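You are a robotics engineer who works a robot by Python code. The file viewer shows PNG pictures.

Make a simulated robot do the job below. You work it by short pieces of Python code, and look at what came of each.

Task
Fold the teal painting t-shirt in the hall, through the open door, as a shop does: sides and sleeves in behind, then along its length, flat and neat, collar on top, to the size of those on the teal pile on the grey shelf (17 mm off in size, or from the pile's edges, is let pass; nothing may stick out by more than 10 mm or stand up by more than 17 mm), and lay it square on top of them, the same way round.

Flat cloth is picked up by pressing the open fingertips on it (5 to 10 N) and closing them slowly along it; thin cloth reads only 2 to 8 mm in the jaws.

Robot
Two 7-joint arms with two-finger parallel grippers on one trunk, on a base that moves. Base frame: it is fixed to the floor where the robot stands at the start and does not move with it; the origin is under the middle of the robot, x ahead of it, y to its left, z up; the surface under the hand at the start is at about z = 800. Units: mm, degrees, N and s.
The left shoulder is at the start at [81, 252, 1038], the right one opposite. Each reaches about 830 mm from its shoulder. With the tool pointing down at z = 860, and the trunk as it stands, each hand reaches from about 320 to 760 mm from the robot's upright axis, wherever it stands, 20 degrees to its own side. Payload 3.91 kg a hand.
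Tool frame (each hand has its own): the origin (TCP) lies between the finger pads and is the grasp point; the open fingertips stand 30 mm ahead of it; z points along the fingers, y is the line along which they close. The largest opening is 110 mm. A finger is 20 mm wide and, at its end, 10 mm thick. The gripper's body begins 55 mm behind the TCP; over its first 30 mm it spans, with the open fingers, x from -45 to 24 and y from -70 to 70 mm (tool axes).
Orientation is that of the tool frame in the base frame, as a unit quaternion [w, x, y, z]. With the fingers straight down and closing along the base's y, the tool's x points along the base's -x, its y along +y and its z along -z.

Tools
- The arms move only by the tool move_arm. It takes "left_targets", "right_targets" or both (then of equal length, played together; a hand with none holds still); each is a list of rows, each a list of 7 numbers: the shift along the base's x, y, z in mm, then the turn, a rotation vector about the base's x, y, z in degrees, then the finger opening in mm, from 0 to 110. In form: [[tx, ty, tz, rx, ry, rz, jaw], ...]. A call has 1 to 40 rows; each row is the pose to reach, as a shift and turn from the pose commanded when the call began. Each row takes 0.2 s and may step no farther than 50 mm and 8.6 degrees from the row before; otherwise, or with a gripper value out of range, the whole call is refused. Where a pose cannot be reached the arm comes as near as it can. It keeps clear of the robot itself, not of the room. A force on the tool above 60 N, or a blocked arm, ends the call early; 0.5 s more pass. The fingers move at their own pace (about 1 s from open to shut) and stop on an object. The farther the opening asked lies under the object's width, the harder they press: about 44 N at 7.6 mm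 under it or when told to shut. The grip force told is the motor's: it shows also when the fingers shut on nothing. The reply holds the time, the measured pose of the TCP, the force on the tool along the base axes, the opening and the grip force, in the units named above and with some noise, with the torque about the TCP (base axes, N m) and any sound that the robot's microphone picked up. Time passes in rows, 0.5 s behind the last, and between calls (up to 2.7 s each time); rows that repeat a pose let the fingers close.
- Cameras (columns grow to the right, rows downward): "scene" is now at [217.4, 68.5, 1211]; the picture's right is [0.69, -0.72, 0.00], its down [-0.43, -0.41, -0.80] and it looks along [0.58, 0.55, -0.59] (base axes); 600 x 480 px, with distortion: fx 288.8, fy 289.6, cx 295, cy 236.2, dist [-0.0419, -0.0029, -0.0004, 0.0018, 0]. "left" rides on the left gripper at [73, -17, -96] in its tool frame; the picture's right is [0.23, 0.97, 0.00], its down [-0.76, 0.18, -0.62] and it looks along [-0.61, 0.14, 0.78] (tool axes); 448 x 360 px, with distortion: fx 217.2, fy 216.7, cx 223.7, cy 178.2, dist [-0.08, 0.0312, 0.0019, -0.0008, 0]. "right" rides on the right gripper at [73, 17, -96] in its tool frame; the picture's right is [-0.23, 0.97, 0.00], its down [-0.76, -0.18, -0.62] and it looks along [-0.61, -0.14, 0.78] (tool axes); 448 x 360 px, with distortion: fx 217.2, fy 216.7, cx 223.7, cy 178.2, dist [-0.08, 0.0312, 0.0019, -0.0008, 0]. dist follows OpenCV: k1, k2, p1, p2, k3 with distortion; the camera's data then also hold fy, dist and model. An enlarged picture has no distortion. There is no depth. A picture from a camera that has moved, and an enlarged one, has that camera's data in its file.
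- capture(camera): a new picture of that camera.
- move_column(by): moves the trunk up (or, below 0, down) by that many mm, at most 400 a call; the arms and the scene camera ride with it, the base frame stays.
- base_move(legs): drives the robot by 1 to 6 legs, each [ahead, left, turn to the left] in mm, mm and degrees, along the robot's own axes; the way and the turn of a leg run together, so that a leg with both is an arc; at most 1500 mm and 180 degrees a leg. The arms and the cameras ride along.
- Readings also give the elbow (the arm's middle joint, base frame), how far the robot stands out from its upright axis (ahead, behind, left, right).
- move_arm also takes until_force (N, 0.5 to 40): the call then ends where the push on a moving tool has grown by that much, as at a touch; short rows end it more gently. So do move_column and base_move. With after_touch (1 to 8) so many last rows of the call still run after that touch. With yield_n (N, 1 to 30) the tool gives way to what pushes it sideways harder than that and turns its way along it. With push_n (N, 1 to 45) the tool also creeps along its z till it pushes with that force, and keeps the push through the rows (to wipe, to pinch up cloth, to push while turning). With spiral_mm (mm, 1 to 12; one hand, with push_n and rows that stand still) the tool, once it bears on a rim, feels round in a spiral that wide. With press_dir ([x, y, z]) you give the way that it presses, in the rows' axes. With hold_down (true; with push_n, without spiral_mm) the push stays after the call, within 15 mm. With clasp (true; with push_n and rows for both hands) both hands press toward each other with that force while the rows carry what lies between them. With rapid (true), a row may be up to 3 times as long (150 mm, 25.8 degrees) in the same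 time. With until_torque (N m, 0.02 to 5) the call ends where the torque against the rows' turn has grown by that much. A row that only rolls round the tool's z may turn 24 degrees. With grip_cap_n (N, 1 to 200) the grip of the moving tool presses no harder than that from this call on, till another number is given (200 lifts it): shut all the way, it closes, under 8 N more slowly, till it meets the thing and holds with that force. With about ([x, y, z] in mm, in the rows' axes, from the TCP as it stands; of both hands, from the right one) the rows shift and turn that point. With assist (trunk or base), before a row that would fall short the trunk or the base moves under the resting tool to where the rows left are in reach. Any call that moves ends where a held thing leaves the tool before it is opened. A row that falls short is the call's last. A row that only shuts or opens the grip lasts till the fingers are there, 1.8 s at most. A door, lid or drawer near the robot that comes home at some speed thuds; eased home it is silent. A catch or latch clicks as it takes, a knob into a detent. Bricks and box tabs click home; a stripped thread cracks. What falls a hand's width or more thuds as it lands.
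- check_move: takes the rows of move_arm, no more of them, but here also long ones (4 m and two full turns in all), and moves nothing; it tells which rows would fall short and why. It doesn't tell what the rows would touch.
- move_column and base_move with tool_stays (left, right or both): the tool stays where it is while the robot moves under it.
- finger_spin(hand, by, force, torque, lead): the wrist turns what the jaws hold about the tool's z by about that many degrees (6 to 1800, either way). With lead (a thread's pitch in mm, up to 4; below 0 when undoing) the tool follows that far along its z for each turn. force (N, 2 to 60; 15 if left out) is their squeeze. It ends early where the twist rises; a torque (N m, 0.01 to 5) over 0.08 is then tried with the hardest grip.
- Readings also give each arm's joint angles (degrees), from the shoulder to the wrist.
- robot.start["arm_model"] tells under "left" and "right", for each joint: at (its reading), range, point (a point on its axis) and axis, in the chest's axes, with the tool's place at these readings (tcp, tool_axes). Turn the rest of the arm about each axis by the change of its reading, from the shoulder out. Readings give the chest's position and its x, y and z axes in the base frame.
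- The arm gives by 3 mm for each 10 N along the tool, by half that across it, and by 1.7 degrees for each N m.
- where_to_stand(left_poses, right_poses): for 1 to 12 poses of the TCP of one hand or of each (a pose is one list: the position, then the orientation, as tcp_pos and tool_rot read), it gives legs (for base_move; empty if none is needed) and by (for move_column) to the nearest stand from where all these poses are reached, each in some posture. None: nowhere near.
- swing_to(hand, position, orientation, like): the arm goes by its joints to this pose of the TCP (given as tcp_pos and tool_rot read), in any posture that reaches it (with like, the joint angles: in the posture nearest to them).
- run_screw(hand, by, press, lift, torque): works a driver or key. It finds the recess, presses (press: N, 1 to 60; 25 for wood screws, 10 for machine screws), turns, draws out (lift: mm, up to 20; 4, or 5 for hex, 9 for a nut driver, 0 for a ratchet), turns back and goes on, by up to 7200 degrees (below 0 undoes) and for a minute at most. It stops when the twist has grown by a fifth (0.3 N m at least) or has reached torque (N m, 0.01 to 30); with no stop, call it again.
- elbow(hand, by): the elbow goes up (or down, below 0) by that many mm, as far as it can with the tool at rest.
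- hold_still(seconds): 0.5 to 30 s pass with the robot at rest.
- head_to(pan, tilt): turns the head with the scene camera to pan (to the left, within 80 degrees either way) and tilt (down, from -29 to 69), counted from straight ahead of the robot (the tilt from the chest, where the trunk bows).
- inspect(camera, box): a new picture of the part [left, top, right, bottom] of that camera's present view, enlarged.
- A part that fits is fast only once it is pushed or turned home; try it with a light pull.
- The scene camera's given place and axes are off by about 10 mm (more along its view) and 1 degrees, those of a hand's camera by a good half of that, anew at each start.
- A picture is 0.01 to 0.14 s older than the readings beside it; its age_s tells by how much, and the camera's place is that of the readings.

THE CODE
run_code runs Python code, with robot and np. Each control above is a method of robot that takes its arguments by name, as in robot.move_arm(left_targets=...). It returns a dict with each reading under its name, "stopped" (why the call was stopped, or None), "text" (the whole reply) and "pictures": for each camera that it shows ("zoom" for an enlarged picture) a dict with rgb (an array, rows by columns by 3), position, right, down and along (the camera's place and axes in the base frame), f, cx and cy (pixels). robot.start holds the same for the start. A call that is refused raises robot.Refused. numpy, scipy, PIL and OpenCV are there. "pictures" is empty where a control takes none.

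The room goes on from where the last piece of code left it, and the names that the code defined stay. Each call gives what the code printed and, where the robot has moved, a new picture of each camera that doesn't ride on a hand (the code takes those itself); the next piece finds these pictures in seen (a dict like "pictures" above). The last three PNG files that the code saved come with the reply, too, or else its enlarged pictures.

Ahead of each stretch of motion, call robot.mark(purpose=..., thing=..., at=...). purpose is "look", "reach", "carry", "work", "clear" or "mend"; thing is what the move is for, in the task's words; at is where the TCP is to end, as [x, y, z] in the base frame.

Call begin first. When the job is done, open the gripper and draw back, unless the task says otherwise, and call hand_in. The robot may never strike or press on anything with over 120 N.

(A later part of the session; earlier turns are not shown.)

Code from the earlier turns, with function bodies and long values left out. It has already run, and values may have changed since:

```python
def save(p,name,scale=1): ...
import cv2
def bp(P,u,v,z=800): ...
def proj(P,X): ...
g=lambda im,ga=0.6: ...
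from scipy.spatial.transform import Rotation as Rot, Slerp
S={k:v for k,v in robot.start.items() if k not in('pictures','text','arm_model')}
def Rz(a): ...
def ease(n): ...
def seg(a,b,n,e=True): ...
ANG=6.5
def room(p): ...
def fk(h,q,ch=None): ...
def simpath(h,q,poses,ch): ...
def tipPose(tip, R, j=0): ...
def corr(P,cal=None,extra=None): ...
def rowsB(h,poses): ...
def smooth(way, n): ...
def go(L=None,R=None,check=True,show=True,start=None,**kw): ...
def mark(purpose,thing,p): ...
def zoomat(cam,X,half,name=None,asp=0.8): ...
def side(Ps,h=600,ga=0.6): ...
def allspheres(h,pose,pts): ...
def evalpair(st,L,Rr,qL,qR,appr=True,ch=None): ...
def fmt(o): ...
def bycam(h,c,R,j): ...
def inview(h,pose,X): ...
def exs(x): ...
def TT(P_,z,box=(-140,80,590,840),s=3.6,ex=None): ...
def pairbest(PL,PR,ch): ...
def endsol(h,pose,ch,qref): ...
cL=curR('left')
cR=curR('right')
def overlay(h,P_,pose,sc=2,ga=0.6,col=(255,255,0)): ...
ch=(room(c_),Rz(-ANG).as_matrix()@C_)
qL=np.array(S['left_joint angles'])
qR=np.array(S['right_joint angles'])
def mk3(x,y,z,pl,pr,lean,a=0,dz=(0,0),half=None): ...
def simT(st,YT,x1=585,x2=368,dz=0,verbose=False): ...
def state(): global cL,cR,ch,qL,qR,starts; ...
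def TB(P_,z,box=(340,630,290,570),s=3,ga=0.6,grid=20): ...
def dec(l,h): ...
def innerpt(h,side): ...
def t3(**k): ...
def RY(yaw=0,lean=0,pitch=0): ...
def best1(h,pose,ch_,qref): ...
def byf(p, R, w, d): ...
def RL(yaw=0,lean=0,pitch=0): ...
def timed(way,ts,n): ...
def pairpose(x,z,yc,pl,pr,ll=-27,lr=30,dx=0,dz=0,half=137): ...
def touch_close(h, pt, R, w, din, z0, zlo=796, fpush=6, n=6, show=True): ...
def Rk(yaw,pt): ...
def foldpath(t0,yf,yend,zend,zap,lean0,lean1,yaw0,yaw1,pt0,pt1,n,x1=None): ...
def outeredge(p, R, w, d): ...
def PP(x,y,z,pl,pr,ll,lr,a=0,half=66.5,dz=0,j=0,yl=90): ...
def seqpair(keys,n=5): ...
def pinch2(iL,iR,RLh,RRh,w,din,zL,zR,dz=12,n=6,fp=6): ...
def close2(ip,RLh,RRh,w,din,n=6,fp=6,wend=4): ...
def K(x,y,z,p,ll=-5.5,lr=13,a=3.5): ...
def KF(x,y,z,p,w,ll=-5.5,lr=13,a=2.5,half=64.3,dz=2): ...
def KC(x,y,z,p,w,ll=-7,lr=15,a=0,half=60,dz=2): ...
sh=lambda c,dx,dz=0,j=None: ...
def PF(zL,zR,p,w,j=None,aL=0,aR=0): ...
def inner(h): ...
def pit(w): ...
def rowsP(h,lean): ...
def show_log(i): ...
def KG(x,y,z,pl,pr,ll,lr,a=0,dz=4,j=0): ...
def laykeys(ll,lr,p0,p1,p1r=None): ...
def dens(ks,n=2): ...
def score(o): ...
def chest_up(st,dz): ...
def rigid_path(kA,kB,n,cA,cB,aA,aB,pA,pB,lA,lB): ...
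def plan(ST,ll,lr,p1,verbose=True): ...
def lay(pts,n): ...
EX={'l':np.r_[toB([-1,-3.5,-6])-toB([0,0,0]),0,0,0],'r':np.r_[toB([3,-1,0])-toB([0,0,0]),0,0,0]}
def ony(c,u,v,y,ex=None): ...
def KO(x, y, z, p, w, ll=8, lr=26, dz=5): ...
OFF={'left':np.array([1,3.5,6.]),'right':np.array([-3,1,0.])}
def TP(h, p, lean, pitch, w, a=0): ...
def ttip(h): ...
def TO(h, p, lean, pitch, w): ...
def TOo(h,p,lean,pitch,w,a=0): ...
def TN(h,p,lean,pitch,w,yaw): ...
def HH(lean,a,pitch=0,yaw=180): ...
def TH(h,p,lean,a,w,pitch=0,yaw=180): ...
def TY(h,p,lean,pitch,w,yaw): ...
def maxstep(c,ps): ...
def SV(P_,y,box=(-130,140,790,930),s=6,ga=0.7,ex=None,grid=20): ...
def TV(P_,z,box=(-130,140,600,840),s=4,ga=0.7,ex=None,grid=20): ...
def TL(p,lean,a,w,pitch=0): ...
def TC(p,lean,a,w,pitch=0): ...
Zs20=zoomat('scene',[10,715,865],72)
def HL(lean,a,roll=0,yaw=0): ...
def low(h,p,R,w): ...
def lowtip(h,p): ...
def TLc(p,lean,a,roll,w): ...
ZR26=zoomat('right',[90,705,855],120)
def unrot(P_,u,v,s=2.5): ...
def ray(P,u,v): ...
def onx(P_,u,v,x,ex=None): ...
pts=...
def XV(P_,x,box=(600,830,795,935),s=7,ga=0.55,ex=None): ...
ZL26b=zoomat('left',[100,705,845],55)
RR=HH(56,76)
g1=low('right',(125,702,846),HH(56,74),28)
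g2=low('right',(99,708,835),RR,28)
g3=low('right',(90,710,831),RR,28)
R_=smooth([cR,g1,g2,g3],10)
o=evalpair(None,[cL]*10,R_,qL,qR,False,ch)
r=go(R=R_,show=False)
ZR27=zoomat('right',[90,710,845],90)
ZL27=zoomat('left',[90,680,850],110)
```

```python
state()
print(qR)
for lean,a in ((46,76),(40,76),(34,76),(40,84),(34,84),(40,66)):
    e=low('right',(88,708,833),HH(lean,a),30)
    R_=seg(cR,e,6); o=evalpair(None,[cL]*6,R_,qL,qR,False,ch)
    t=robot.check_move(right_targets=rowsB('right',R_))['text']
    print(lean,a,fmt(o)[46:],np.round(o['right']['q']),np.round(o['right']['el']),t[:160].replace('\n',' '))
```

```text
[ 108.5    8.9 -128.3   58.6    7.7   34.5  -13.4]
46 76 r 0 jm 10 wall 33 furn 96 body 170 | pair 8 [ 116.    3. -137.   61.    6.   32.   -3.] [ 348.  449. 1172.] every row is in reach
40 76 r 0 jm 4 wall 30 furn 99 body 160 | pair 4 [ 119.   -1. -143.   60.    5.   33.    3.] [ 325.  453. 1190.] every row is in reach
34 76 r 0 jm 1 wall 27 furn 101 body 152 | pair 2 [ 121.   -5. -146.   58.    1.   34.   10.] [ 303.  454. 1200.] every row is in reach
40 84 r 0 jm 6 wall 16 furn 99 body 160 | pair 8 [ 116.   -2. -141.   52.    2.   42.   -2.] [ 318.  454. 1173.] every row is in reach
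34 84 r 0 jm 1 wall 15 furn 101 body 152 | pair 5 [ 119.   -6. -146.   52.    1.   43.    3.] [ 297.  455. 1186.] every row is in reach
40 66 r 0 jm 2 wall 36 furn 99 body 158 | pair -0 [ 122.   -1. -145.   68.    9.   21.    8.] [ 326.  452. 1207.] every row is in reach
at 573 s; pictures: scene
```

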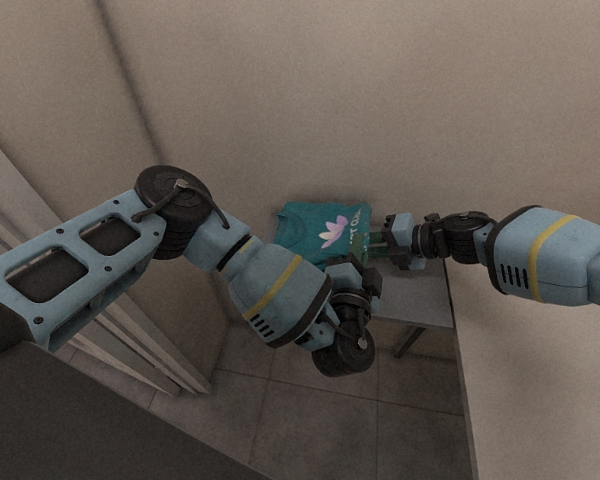

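```python
state()
L3=TLc((68,673,931),85,-5,48,0)
L_=seg((cL[0],cL[1],0),L3,5); L_+=[L3]*3
R_=[cR]+[low('right',(90-4*t,710-1*t,831+2.5*np.sin(np.pi*t)),HH(56-17*t,76),28+3*t) for t in ease(7)]
o=evalpair(None,L_,R_,qL,qR,False,ch); print(fmt(o))
assert o['pair']>8 and o['right']['wall']>20 and o['left']['jm']>4
r=go(L=L_,R=R_,show=False,check=False); state()
print(r['stopped'],ttip('left'),ttip('right'),S['right_wrist_force'],qR)
ZR28=zoomat('right',[85,710,845],90); ZL28=zoomat('left',[90,680,855],110)
save(np.rot90(g(ZR28['rgb'],0.55),-1).copy(),'a.png',2.5); save(SV(ZL28,700,box=(20,190,800,920),s=8,ex=[0,-3.5,-6],grid=10),'b.png')
```

```text
l err 0 jm 9 wall 105 furn 106 body 176 | r err 0 jm 4 wall 29 furn 92 body 158 | pair 7
Traceback (most recent call last):
  File "code345", line 6, in <module>
    assert o['pair']>8 and o['right']['wall']>20 and o['left']['jm']>4
           ^^^^^^^^^^^^^^^^^^^^^^^^^^^^^^^^^^^^^^^^^^^^^^^^^^^^^^^^^^^
AssertionError
at 573 s; pictures: none, as the robot has not moved
```

```python
def boxpts(pose,h,xr,yr,zr,st=5):
    P_=np.array([[x,y,z] for x in np.linspace(*xr,max(2,int((xr[1]-xr[0])/st)+1)) for y in np.linspace(*yr,max(2,int((yr[1]-yr[0])/st)+1)) for z in np.linspace(*zr,max(2,int((zr[1]-zr[0])/st)+1))])
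    return pose[0]+pose[1].apply(P_)-OFF[h]
def handpts(pose,h):
    w=pose[2]/2+2
    return np.vstack([boxpts(pose,h,(-10,10),(w,w+16),(-40,30)),boxpts(pose,h,(-10,10),(-w-16,-w),(-40,30)),boxpts(pose,h,(-16,16),(-w-24,w+24),(-55,-40)),boxpts(pose,h,(-45,24),(-70,70),(-125,-55),7),boxpts(pose,h,(50,96),(-40,40),(-125,-80),8)])
from scipy.spatial import cKDTree
for l,r_ in zip(L_,R_):
    d,i=cKDTree(handpts(l,'left')).query(handpts(r_,'right')); print(round(d.min(),1),np.round(handpts(r_,'right')[d.argmin()]), 'wall',round(829-handpts(r_,'right')[:,1].max()))
sL=allspheres('left',L_[-1],fk('left',o['left']['q'],ch)[3]); sR=allspheres('right',R_[-1],fk('right',o['right']['q'],ch)[3])
D=np.linalg.norm(sL[0][:,None]-sR[0][None],axis=2)-sL[1][:,None]-sR[1][None]; i,j=np.unravel_index(D.argmin(),D.shape); print(D.min(),sL[0][i],sL[1][i],sR[0][j],sR[1][j])
```

```text
20.5 [114. 688. 914.] wall 40
20.5 [110. 688. 917.] wall 40
20.3 [109. 658. 929.] wall 39
17.2 [104. 659. 932.] wall 38
13.1 [ 98. 661. 933.] wall 36
9.2 [ 92. 662. 934.] wall 35
5.1 [ 72. 666. 947.] wall 34
1.8 [ 63. 668. 951.] wall 33
-154.49791776753852 [-0.5 -0.1 -0.9] 78.0 [-0.8  0.1  0.6] 78.0
at 573 s; pictures: none, as the robot has not moved
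```

```python
Ls={'L2':(cL[0],cL[1],0),'L2b':TLc((78,672,920),86,-4,41,0),'L3':L3}
for k,l in Ls.items():
    T=cKDTree(handpts(l,'left'))
    for y in (710,718,724):
        for lean,a,w in ((44,76,34),(40,76,31),(44,70,34)):
            e=low('right',(86,y,831),HH(lean,a),w); P_=handpts(e,'right'); d=T.query(P_)[0].min()
            ec=low('right',(86,y,833),HH(lean,a),0); d2=T.query(handpts(ec,'right'))[0].min()
            q=simpath('right',qR,seg(cR,e,5),ch)[-1][0]
            print(k,y,lean,a,'gap',round(d,1),round(d2,1),'wall',round(829-P_[:,1].max()),'j3',round(q[2]))
```

```text
L2 710 44 76 gap 5.9 7.4 wall 34 j3 -139
L2 710 40 76 gap 2.0 2.8 wall 33 j3 -143
L2 710 44 70 gap 2.8 4.0 wall 41 j3 -140
L2 718 44 76 gap 5.2 7.1 wall 26 j3 -139
L2 718 40 76 gap 2.2 3.3 wall 25 j3 -143
L2 718 44 70 gap 2.2 2.8 wall 33 j3 -140
L2 724 44 76 gap 5.1 6.8 wall 20 j3 -139
L2 724 40 76 gap 2.9 3.6 wall 19 j3 -143
L2 724 44 70 gap 2.0 2.8 wall 27 j3 -140
L2b 710 44 76 gap 8.4 9.9 wall 34 j3 -139
L2b 710 40 76 gap 2.8 4.3 wall 33 j3 -143
L2b 710 44 70 gap 4.8 6.7 wall 41 j3 -140
L2b 718 44 76 gap 7.9 9.1 wall 26 j3 -139
L2b 718 40 76 gap 2.9 4.0 wall 25 j3 -143
L2b 718 44 70 gap 4.1 5.6 wall 33 j3 -140
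L2b 724 44 76 gap 9.9 10.9 wall 20 j3 -139
L2b 724 40 76 gap 7.4 8.1 wall 19 j3 -143
L2b 724 44 70 gap 6.1 7.3 wall 27 j3 -140
L3 710 44 76 gap 8.4 9.6 wall 34 j3 -139
L3 710 40 76 gap 3.5 5.0 wall 33 j3 -143
L3 710 44 70 gap 4.7 6.4 wall 41 j3 -140
L3 718 44 76 gap 7.6 8.7 wall 26 j3 -139
L3 718 40 76 gap 3.5 4.8 wall 25 j3 -143
L3 718 44 70 gap 4.1 5.6 wall 33 j3 -140
L3 724 44 76 gap 9.5 10.1 wall 20 j3 -139
L3 724 40 76 gap 6.9 7.6 wall 19 j3 -143
L3 724 44 70 gap 5.2 6.2 wall 27 j3 -140
at 573 s; pictures: none, as the robot has not moved
```

```python
state()
L2b=Ls['L2b']
L_=seg((cL[0],cL[1],0),L2b,3); L_+=[L2b]*3
R_=[low('right',(90-5*t,710,831+2.5*np.sin(np.pi*t)),HH(56-12*t,76),28+3*t) for t in ease(6)]
r=go(L=L_,R=R_,show=False,check=False); state()
print(r['stopped'],ttip('left'),ttip('right'),S['right_wrist_force'],qR)
ZR28=zoomat('right',[85,710,845],90); ZL28=zoomat('left',[90,680,855],110)
save(np.rot90(g(ZR28['rgb'],0.55),-1).copy(),'a.png',2.5); save(SV(ZL28,700,box=(20,190,800,920),s=8,ex=[0,-3.5,-6],grid=10),'b.png')
```

```text
None [ 77.4 671.7 920.1] [ 74.8 712.6 841.7] [2.0, -2.4, 0.4] [ 114.2    3.5 -133.3   59.5   -4.7   32.3    4.6]
at 577 s; pictures: scene, a.png, b.png
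```

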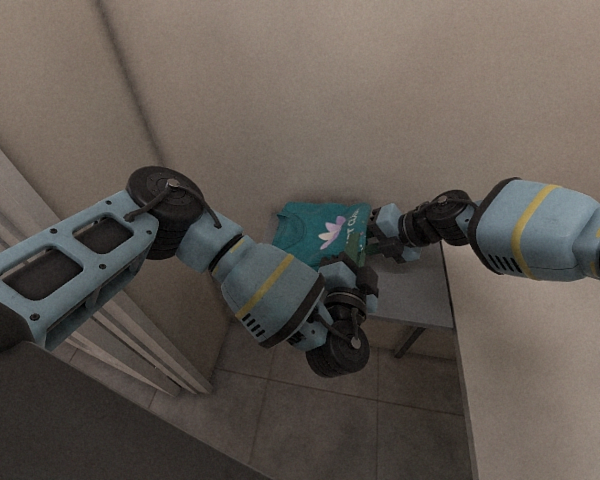

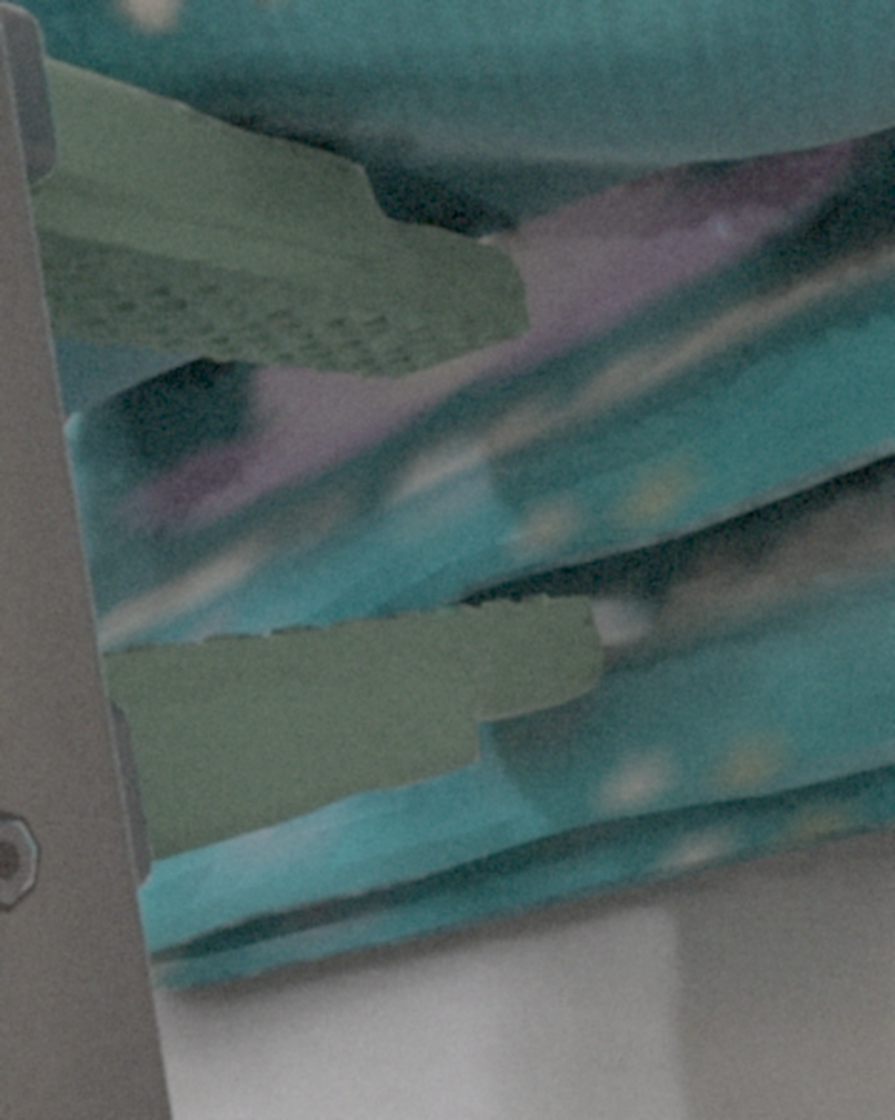

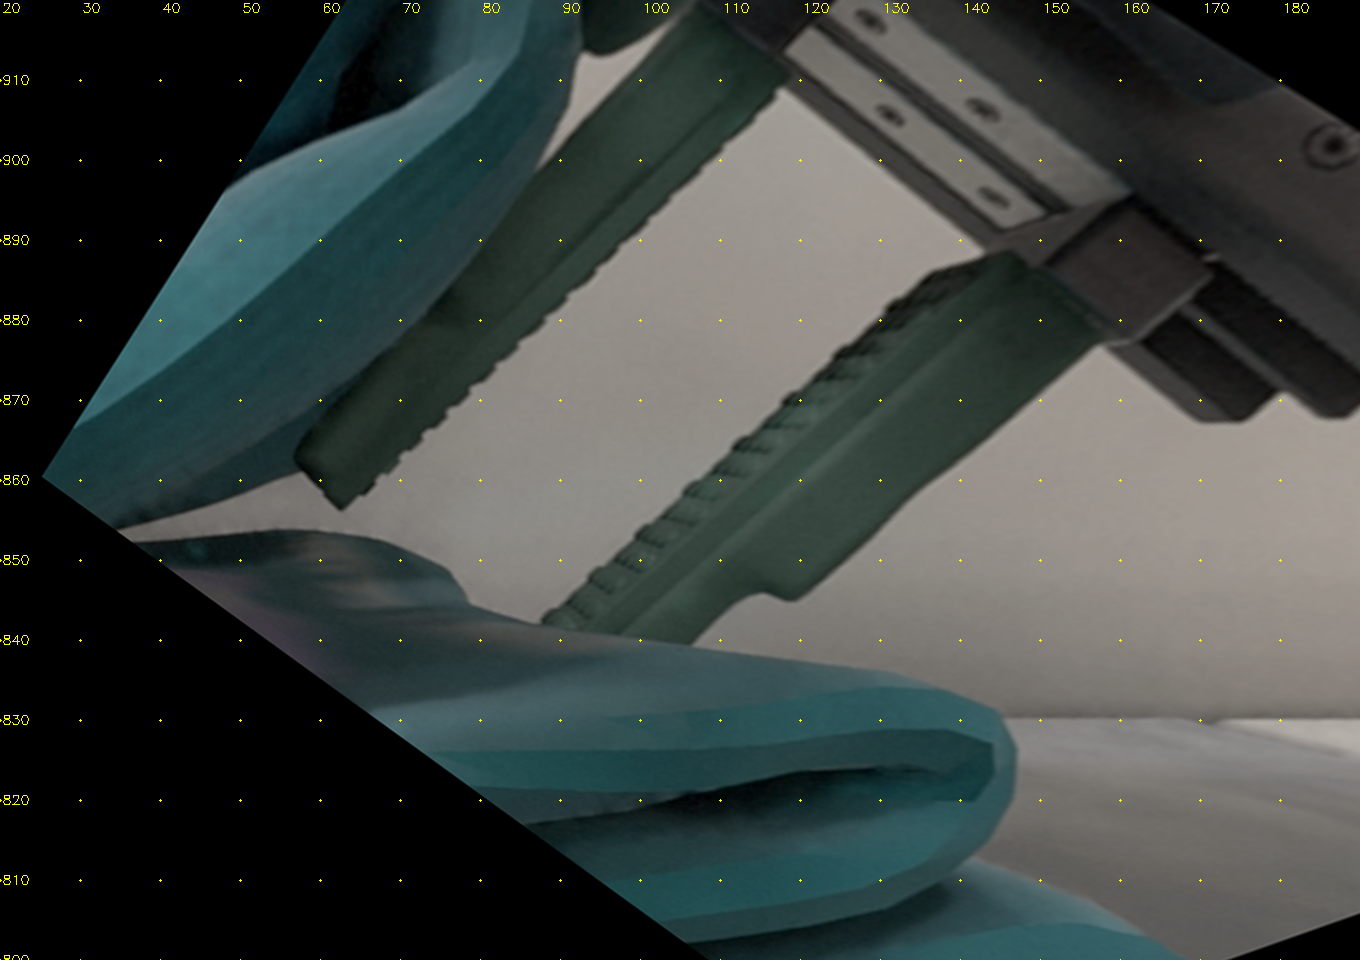

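```python
state()
c0=np.array([74.3,712.7,841.8]); c1=np.array([73,713,837])
R_=[TC(c0+(c1-c0)*t,44,76,w) for t,w in((0.6,28),(0.9,21),(1,13))]+[TC(c1,44,76,0)]*5
r=go(R=R_,show=False,check=False); state()
print(r['stopped'],ttip('right'),S['right_wrist_force']); print(r['text'][:900])
ZR29=zoomat('right',[85,710,845],90); ZL29=zoomat('left',[90,680,855],110)
save(np.rot90(g(ZR29['rgb'],0.55),-1).copy(),'a.png',2.5); save(SV(ZL29,700,box=(20,190,800,920),s=8,ex=[0,-3.5,-6],grid=10),'b.png')
```

```text
None [ 72.3 712.9 837. ] [1.8, -2.5, 0.3]
time_s: 582.9
left_tcp_pos: [1.9, 649.6, 926.4]
left_tool_rot: [0.241, -0.254, 0.662, 0.663]
left_wrist_force: [-0.3, 0.2, -0.7]
left_mean force: [-0.28, 0.15, -0.57]
left_ft_torque: [0.03, 0.11, -0.03]
left_width: 7.7
left_grasp_force: 18.3
left_joint angles: [97.4, 13.4, -120.1, 105.5, -17.0, -106.2, 69.0]
left_elbow: [-259.0, 513.9, 1077.1]
right_tcp_pos: [8.5, 714.4, 858.7]
right_tool_rot: [-0.28, 0.698, 0.612, -0.244]
right_wrist_force: [1.8, -2.5, 0.3]
right_mean force: [1.83, -2.4, 0.31]
right_ft_torque: [0.23, 0.1, -0.22]
right_width: 5.6
right_grasp_force: 18.6
right_joint angles: [112.7, 3.6, -131.3, 58.6, -9.6, 32.4, 7.5]
right_elbow: [294.1, 484.9, 1158.3]
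right joints allow a turn about the tool's z of: [180.0, -200.0]
trunk travel left (down, up): [-436.0, 78.0]
robot x, y, heading: [13.7, 121.5, 84.9]
stands out: [690.0, 280.0, 370.0, 330.0]
chest position: [15.0, 155.8, 1
at 583 s; pictures: scene, a.png, b.png
```

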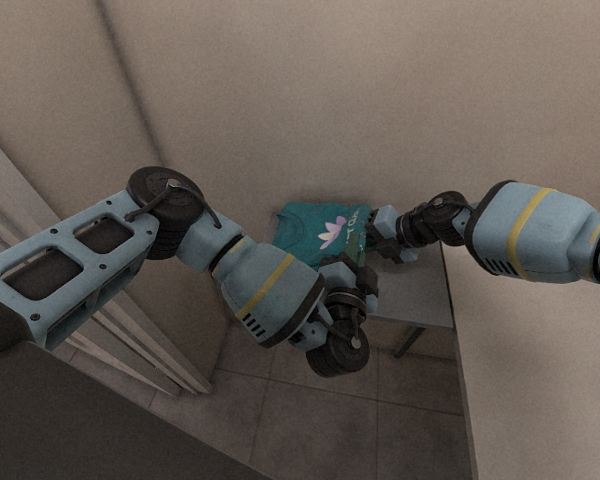

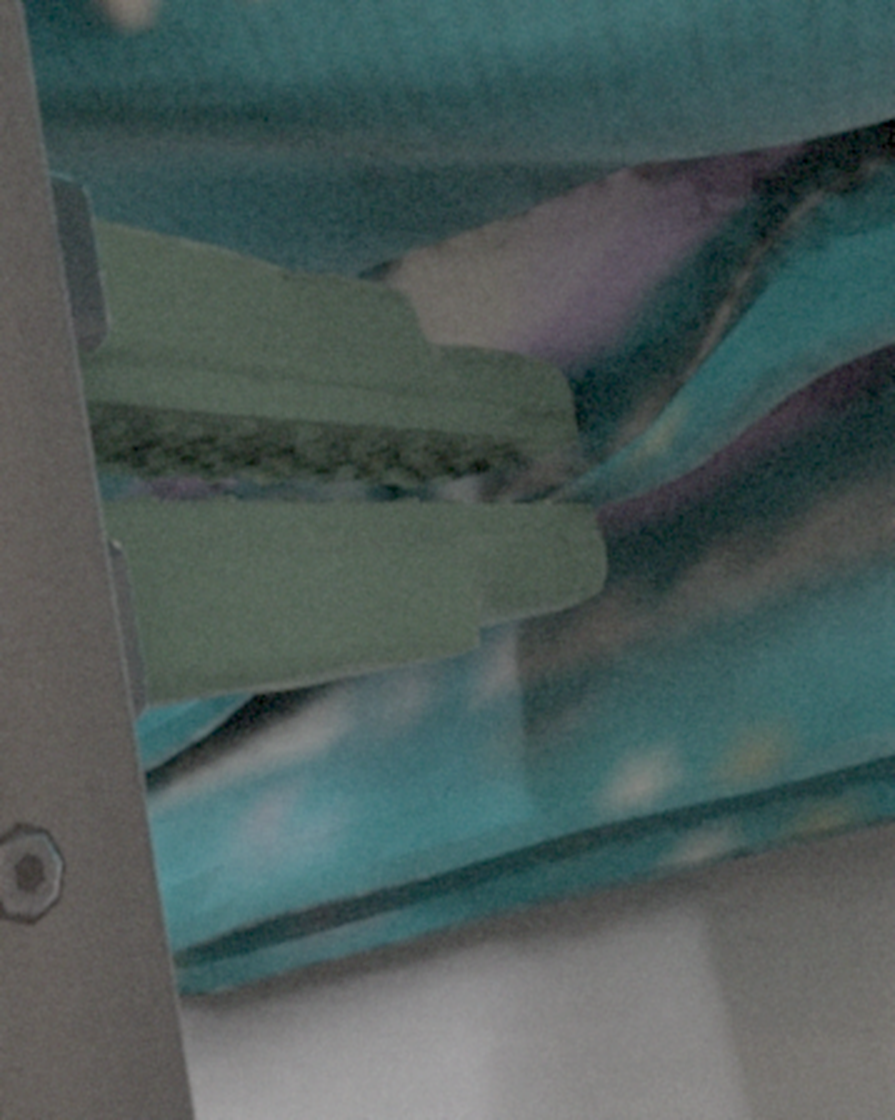

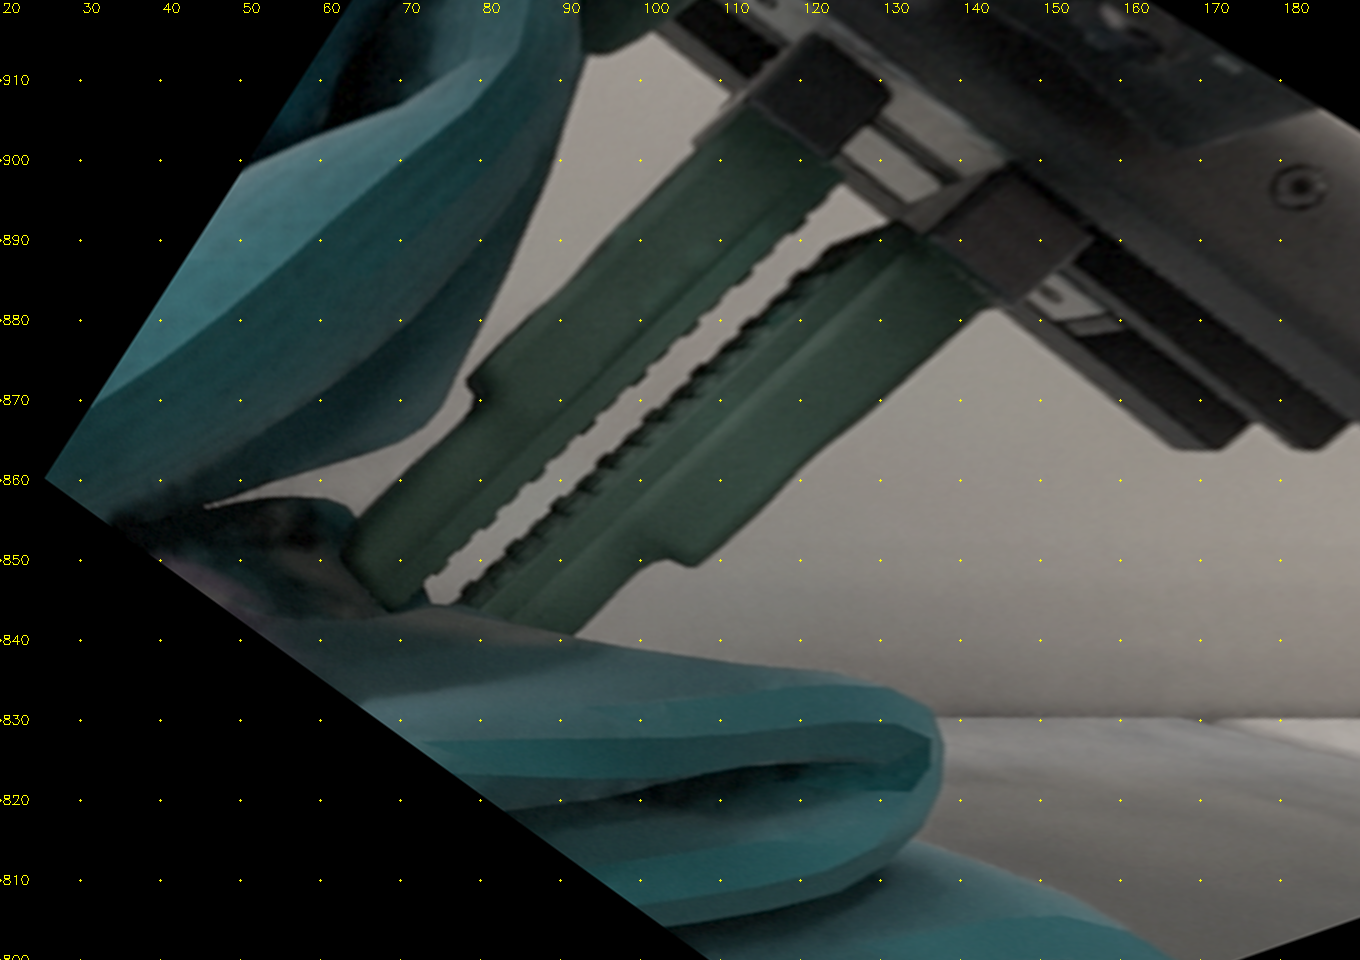

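```python
state()
Zs29=zoomat('scene',[10,715,865],72)
c2=np.array([103,713,843.])
R_=smooth([(cR[0],cR[1],0),TC((85,713,843),49,76,0),TC(c2,58,77,0)],9)
mark('mend','top shirt of the teal pile (draw its fold back to the edge)',R_[-1][0])
r=go(R=R_,show=False,check=False); state()
print(r['stopped'],ttip('right'),S['right_wrist_force'],S['right_width'])
ZR30=zoomat('right',[100,710,845],150); ZL30=zoomat('left',[90,650,850],130); Zs30=zoomat('scene',[10,715,865],72)
save(np.rot90(g(ZR30['rgb'],0.55),-1).copy(),'a.png',2.5); save(SV(ZL30,630,box=(0,150,795,915),s=8,ex=[0,-3.5,-6],grid=10),'b.png'); save(side([Zs29,Zs30],720,0.8),'c.png')
```

```text
None [103.1 713.2 842.2] [0.8, -3.1, -0.1] 5.6
at 586 s; pictures: scene, a.png, b.png, c.png
```

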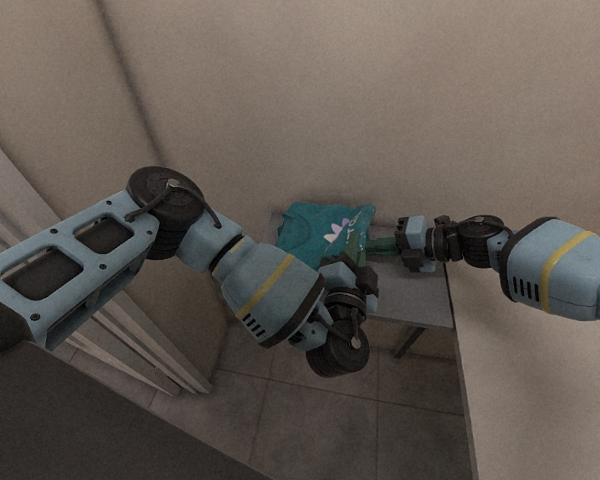

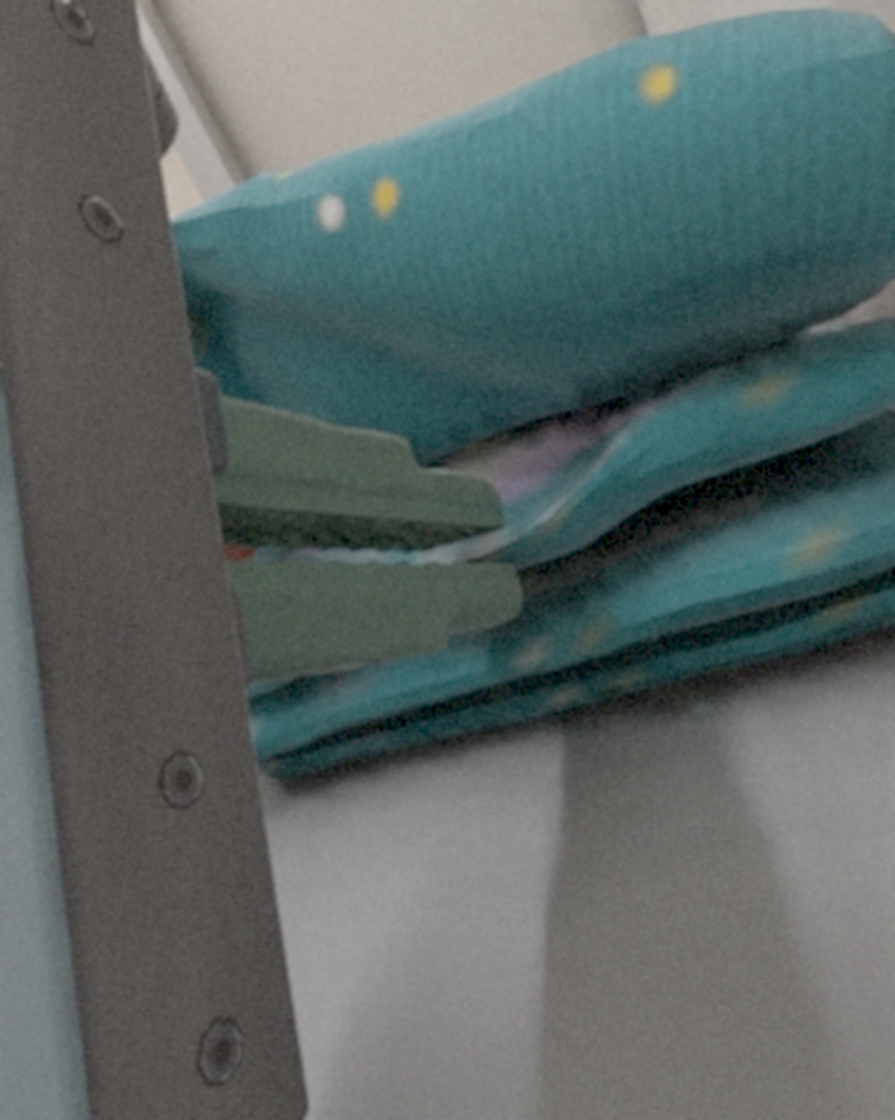

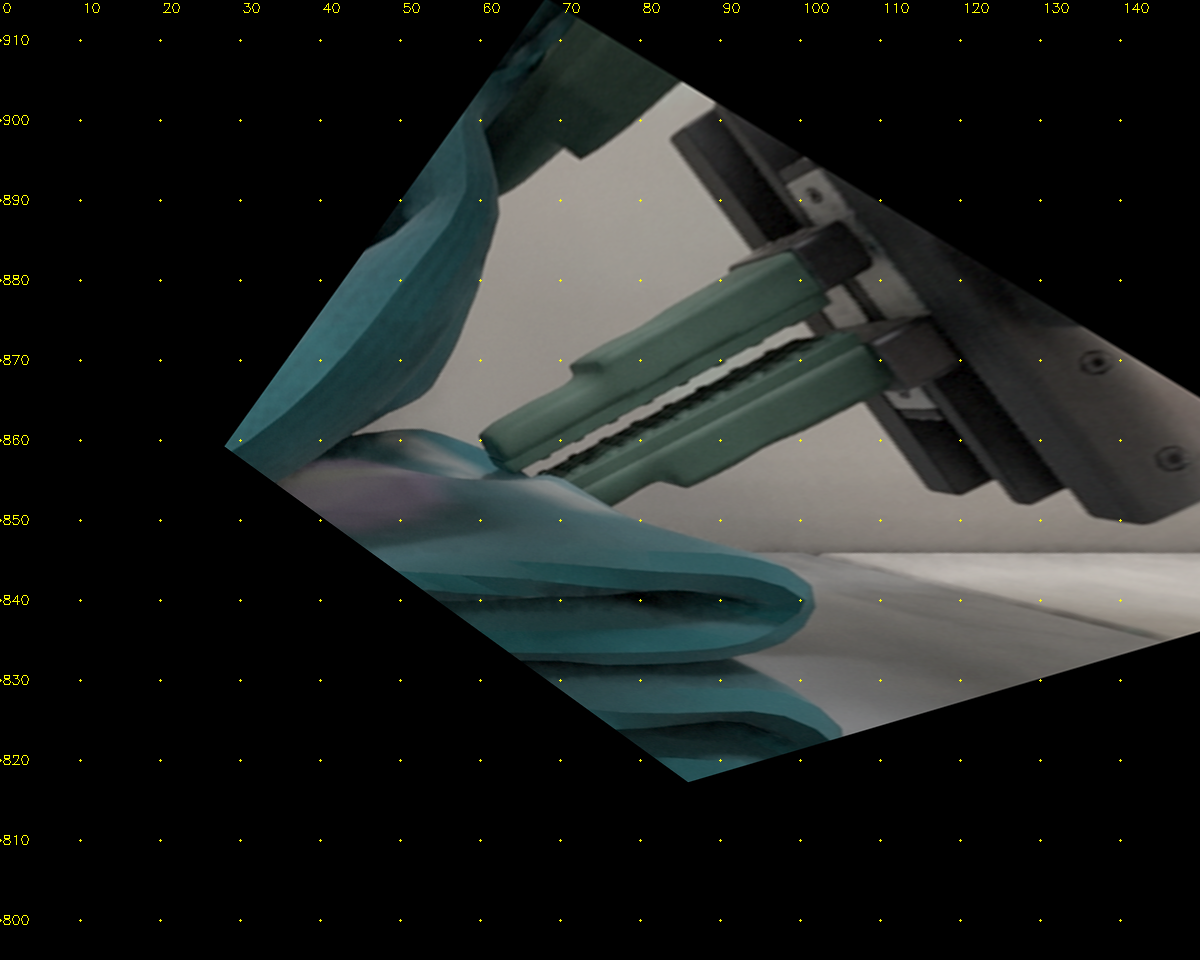

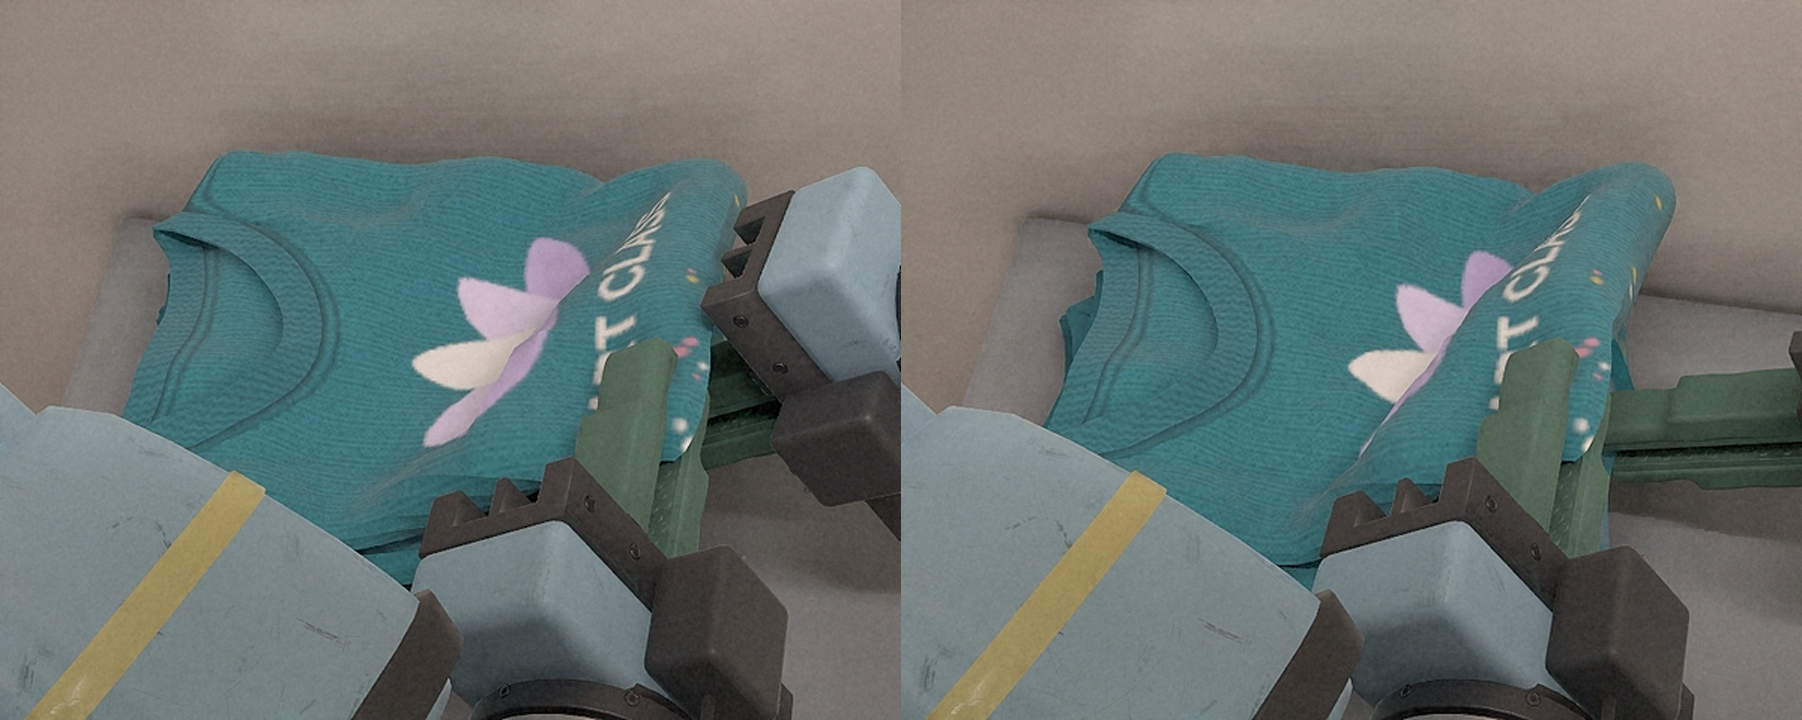

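```python
state()
Le=TLc((99,675,868),83,-3,5,0)
L_=smooth([(cL[0],cL[1],0),TLc((88,674,896),84,-3.5,23,0),Le],11)
Rh=(cR[0],cR[1],5); T=cKDTree(handpts(Rh,'right')); print([round(T.query(handpts(l,'left'))[0].min()) for l in L_],maxstep(cL,L_))
assert min(T.query(handpts(l,'left'))[0].min() for l in L_)>8
mark('mend','teal t-shirt (lay its fold end back on the pile)',Le[0])
r=go(L=L_,show=False,check=False); state()
print(r['stopped'],ttip('left'),S['left_wrist_force'],S['right_width'])
ZR31=zoomat('right',[100,720,850],170); ZL31=zoomat('left',[80,640,850],130); Zs31=zoomat('scene',[10,715,865],72)
save(np.rot90(g(ZR31['rgb'],0.55),-1).copy(),'a.png',2.5); save(SV(ZL31,630,box=(0,150,795,915),s=8,ex=[0,-3.5,-6],grid=10),'b.png'); save(np.hstack([TV(Zs20,866,s=3.5,box=(-135,140,620,840)),TV(Zs31,866,s=3.5,box=(-135,140,620,840))]),'c.png')
```

```text
[45, 45, 41, 37, 33, 31, 30, 29, 28, 27, 26] (np.float64(6.38827098900795), np.float64(4.247425932566319))
None [ 99.7 675.6 868.7] [-0.6, -0.2, 0.5] 5.6
at 589 s; pictures: scene, a.png, b.png, c.png
```

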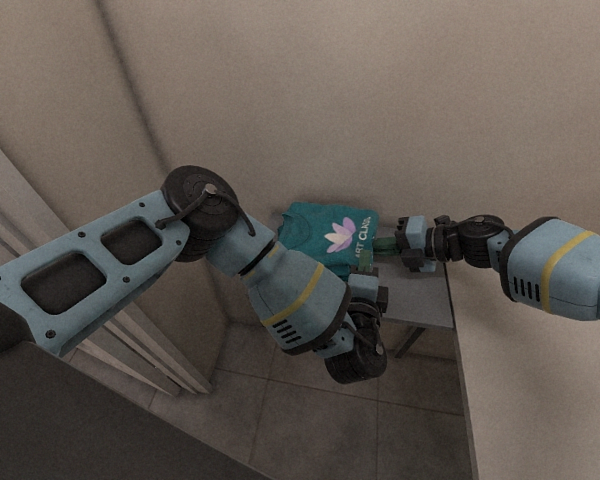

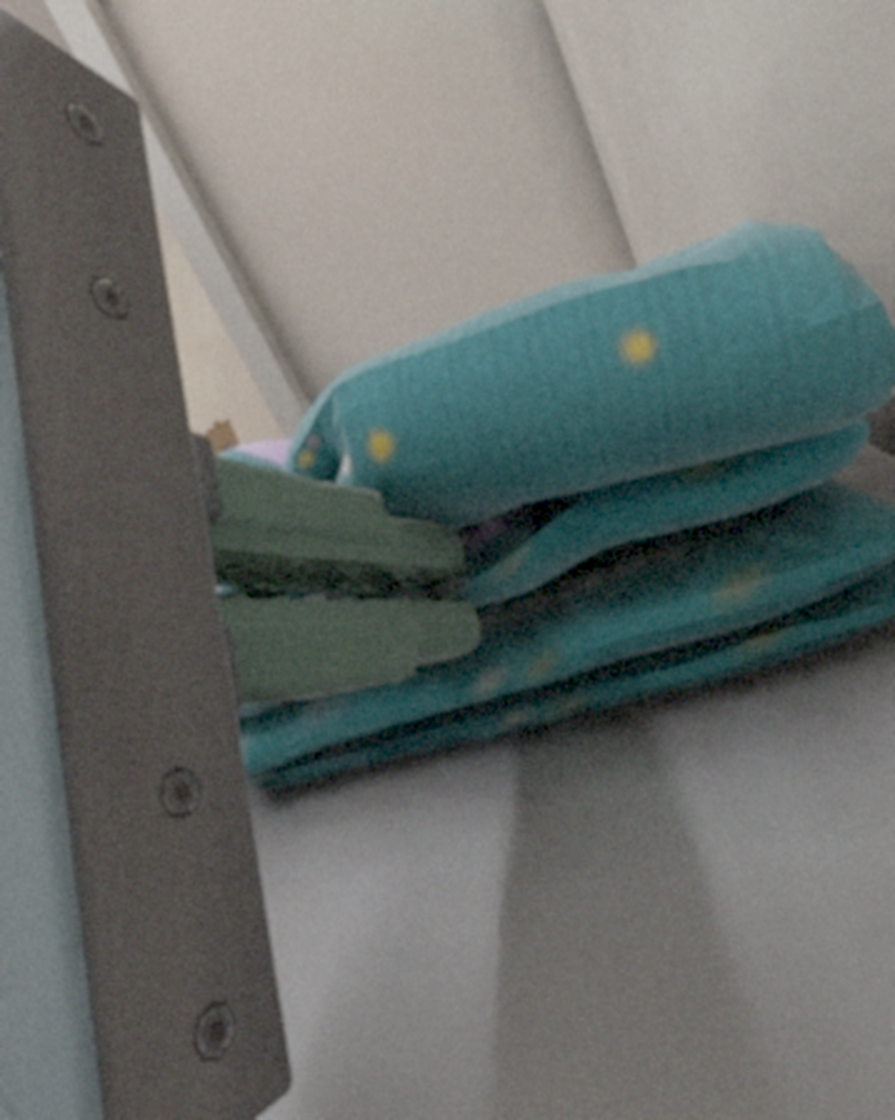

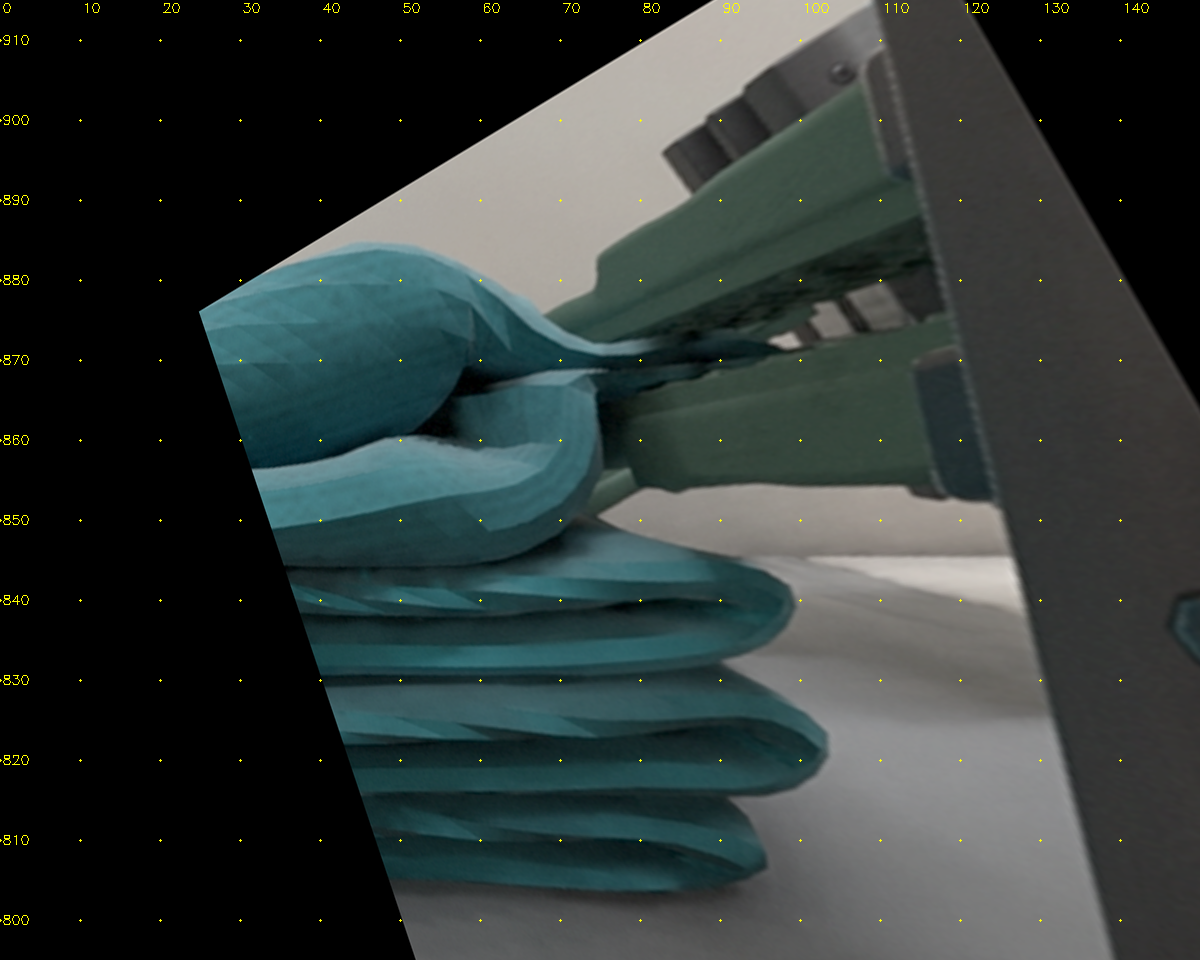

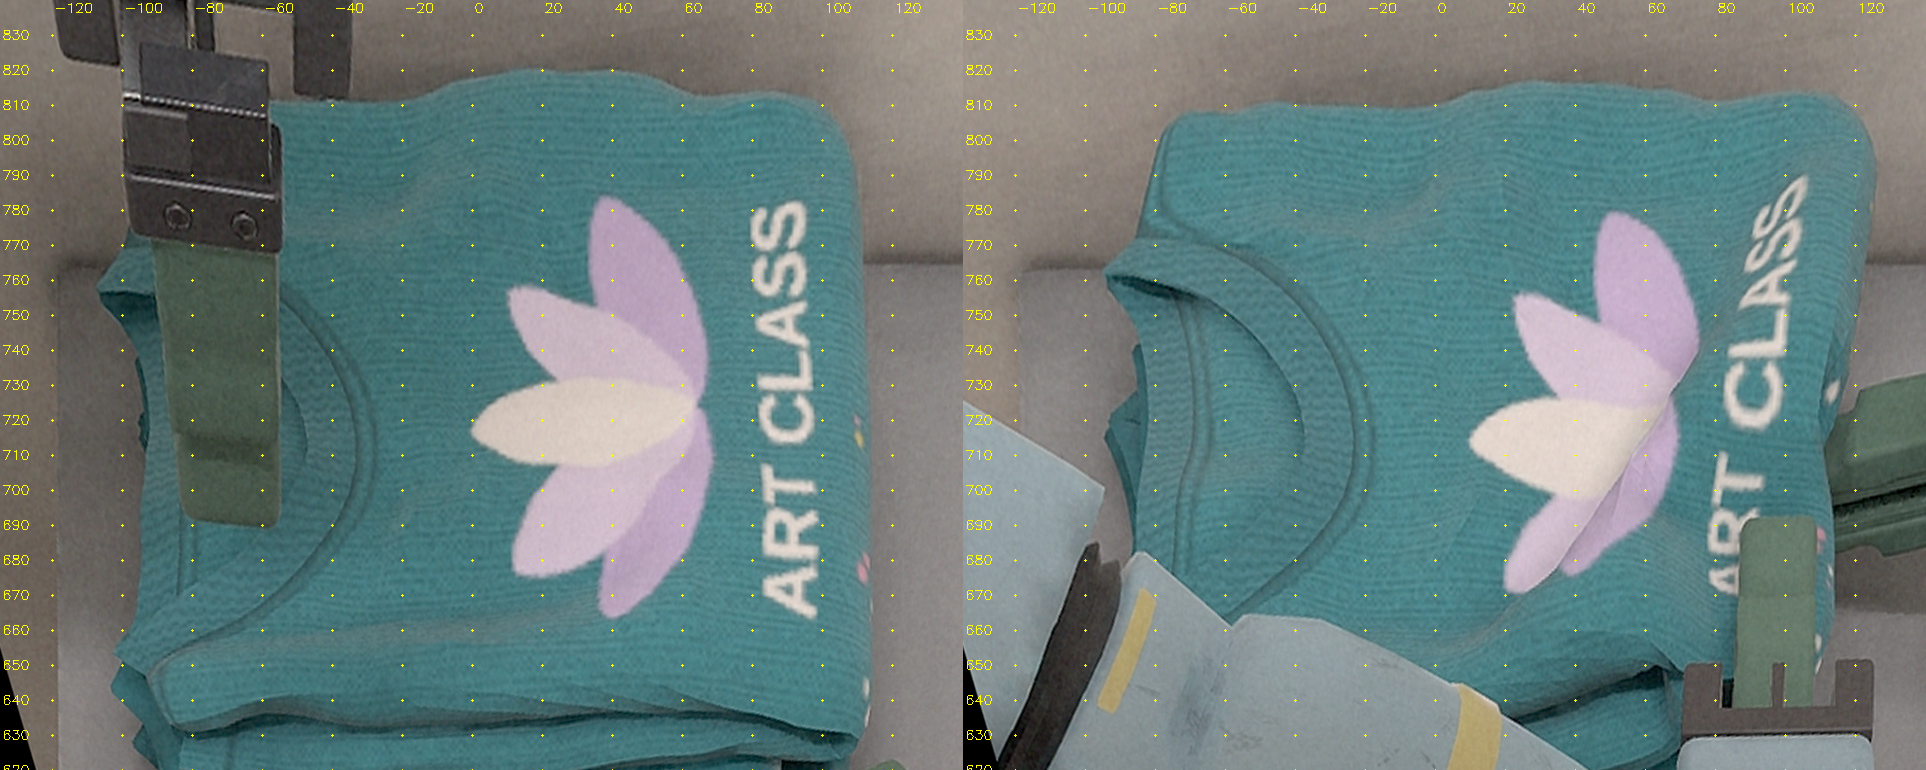

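```python
state()
a=TLc((110,675,865),83,-3,2,0)
def lowL(p,w,roll=0): return low('left',p,HL(83,-3,roll),w)
La=seg((cL[0],cL[1],0),a,3)+[lowL((110,675,860),16),lowL((110,675,859),26),lowL((110,675,859),30)]
e=TY('left',(-46,714,905),2,-8,110,0)
w0=La[-1]; w1=lowL((121,640,861),34); w2=lowL((118,605,875),44)
sl=Slerp([0,1],Rot.concatenate([w2[1],e[1]]))
w3=tipPose(np.array([55,615,950.])+OFF['left'],sl(0.45),80); w4=tipPose(np.array([-25,690,945.])+OFF['left'],sl(0.9),110)
Lb=smooth([w0,w1,w2,w3,w4,e],26)
L_=La+Lb
Rh=(cR[0],cR[1],5); T=cKDTree(handpts(Rh,'right')); gaps=[round(T.query(handpts(l,'left'))[0].min()) for l in L_]; print(gaps,maxstep(cL,L_))
o=evalpair(None,L_,[cR]*len(L_),qL,qR,False,ch); print(fmt(o)); print([lowtip('left',p) for p in Lb])
```

```text
[24, 23, 22, 21, 21, 22, 22, 18, 19, 31, 46, 46, 44, 43, 45, 49, 55, 62, 69, 75, 82, 91, 102, 108, 109, 113, 117, 122, 124, 122, 122, 122] (np.float64(18.480728569602615), np.float64(4.896558661386464))
l err 0 jm 1 wall 38 furn 95 body 128 | r err 0 jm 30 wall 31 furn 81 body 202 | pair 19
[[115, 665, 859], [119, 653, 860], [121, 640, 861], [120, 623, 865], [119, 607, 873], [116, 604, 878], [112, 602, 884], [106, 600, 891], [98, 598, 899], [89, 596, 906], [79, 593, 913], [68, 591, 918], [58, 589, 921], [48, 587, 921], [38, 589, 922], [28, 594, 923], [17, 600, 924], [7, 608, 926], [-2, 616, 928], [-11, 624, 930], [-19, 630, 933], [-26, 636, 935], [-32, 643, 932], [-38, 649, 922], [-42, 654, 912], [-46, 659, 903]]
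at 589 s; pictures: none, as the robot has not moved
```

```python
w1=low('left',(121,642,861),HL(79,-5),34); w2=low('left',(116,608,875),HL(66,-8),44)
sl=Slerp([0,1],Rot.concatenate([w2[1],e[1]]))
w3=tipPose(np.array([55,620,945.])+OFF['left'],sl(0.5),80); w4=tipPose(np.array([-25,692,940.])+OFF['left'],sl(0.92),110)
Lb=smooth([w0,w1,w2,w3,w4,e],24); L_=La+Lb
gaps=[round(T.query(handpts(l,'left'))[0].min()) for l in L_]; o=evalpair(None,L_,[cR]*len(L_),qL,qR,False,ch); print(min(gaps),maxstep(cL,L_),fmt(o)); print([lowtip('left',p) for p in Lb])
assert o['left']['jm']>4 and min(gaps)>10 and o['pair']>8 and o['left']['wall']>15
mark('mend','teal t-shirt (collar end, to slide it back square)',e[0])
r=go(L=L_,show=False); state()
print(r['stopped'],ttip('left'),S['right_width'])
ZL32=zoomat('left',[-60,715,860],230); Zs32=zoomat('scene',[10,715,865],72); ZR32=zoomat('right',[100,720,850],170)
save(Zs32,'a.png',1.5); save(TV(ZL32,855,ex=EX['l'],s=5,box=(-135,100,600,840)),'b.png'); save(np.vstack([TV(Zs20,836,box=(-130,140,590,700),s=6),TV(Zs32,836,box=(-130,140,590,700),s=6)]),'c.png')
```

```text
16 (np.float64(20.524016381881033), np.float64(4.794777430770751)) l err 0 jm 11 wall 40 furn 95 body 141 | r err 0 jm 30 wall 31 furn 81 body 202 | pair 19
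[[115, 663, 859], [119, 651, 860], [121, 640, 861], [121, 629, 863], [119, 619, 867], [117, 611, 872], [114, 607, 877], [109, 603, 884], [102, 600, 892], [93, 597, 901], [82, 594, 910], [71, 591, 917], [59, 589, 922], [48, 587, 923], [36, 590, 923], [22, 598, 924], [9, 608, 926], [-3, 619, 928], [-14, 628, 930], [-24, 636, 932], [-31, 643, 931], [-37, 649, 923], [-42, 655, 912], [-46, 659, 903]]
  left err 0.2 wall 40 furn 95 jm 11 q [110.  28. -93.  80.  83. -91. -26.] elbow [-276.  549. 1158.]
None [-46.1 713.3 903.7] 5.6
at 595 s; pictures: scene, a.png, b.png, c.png
```

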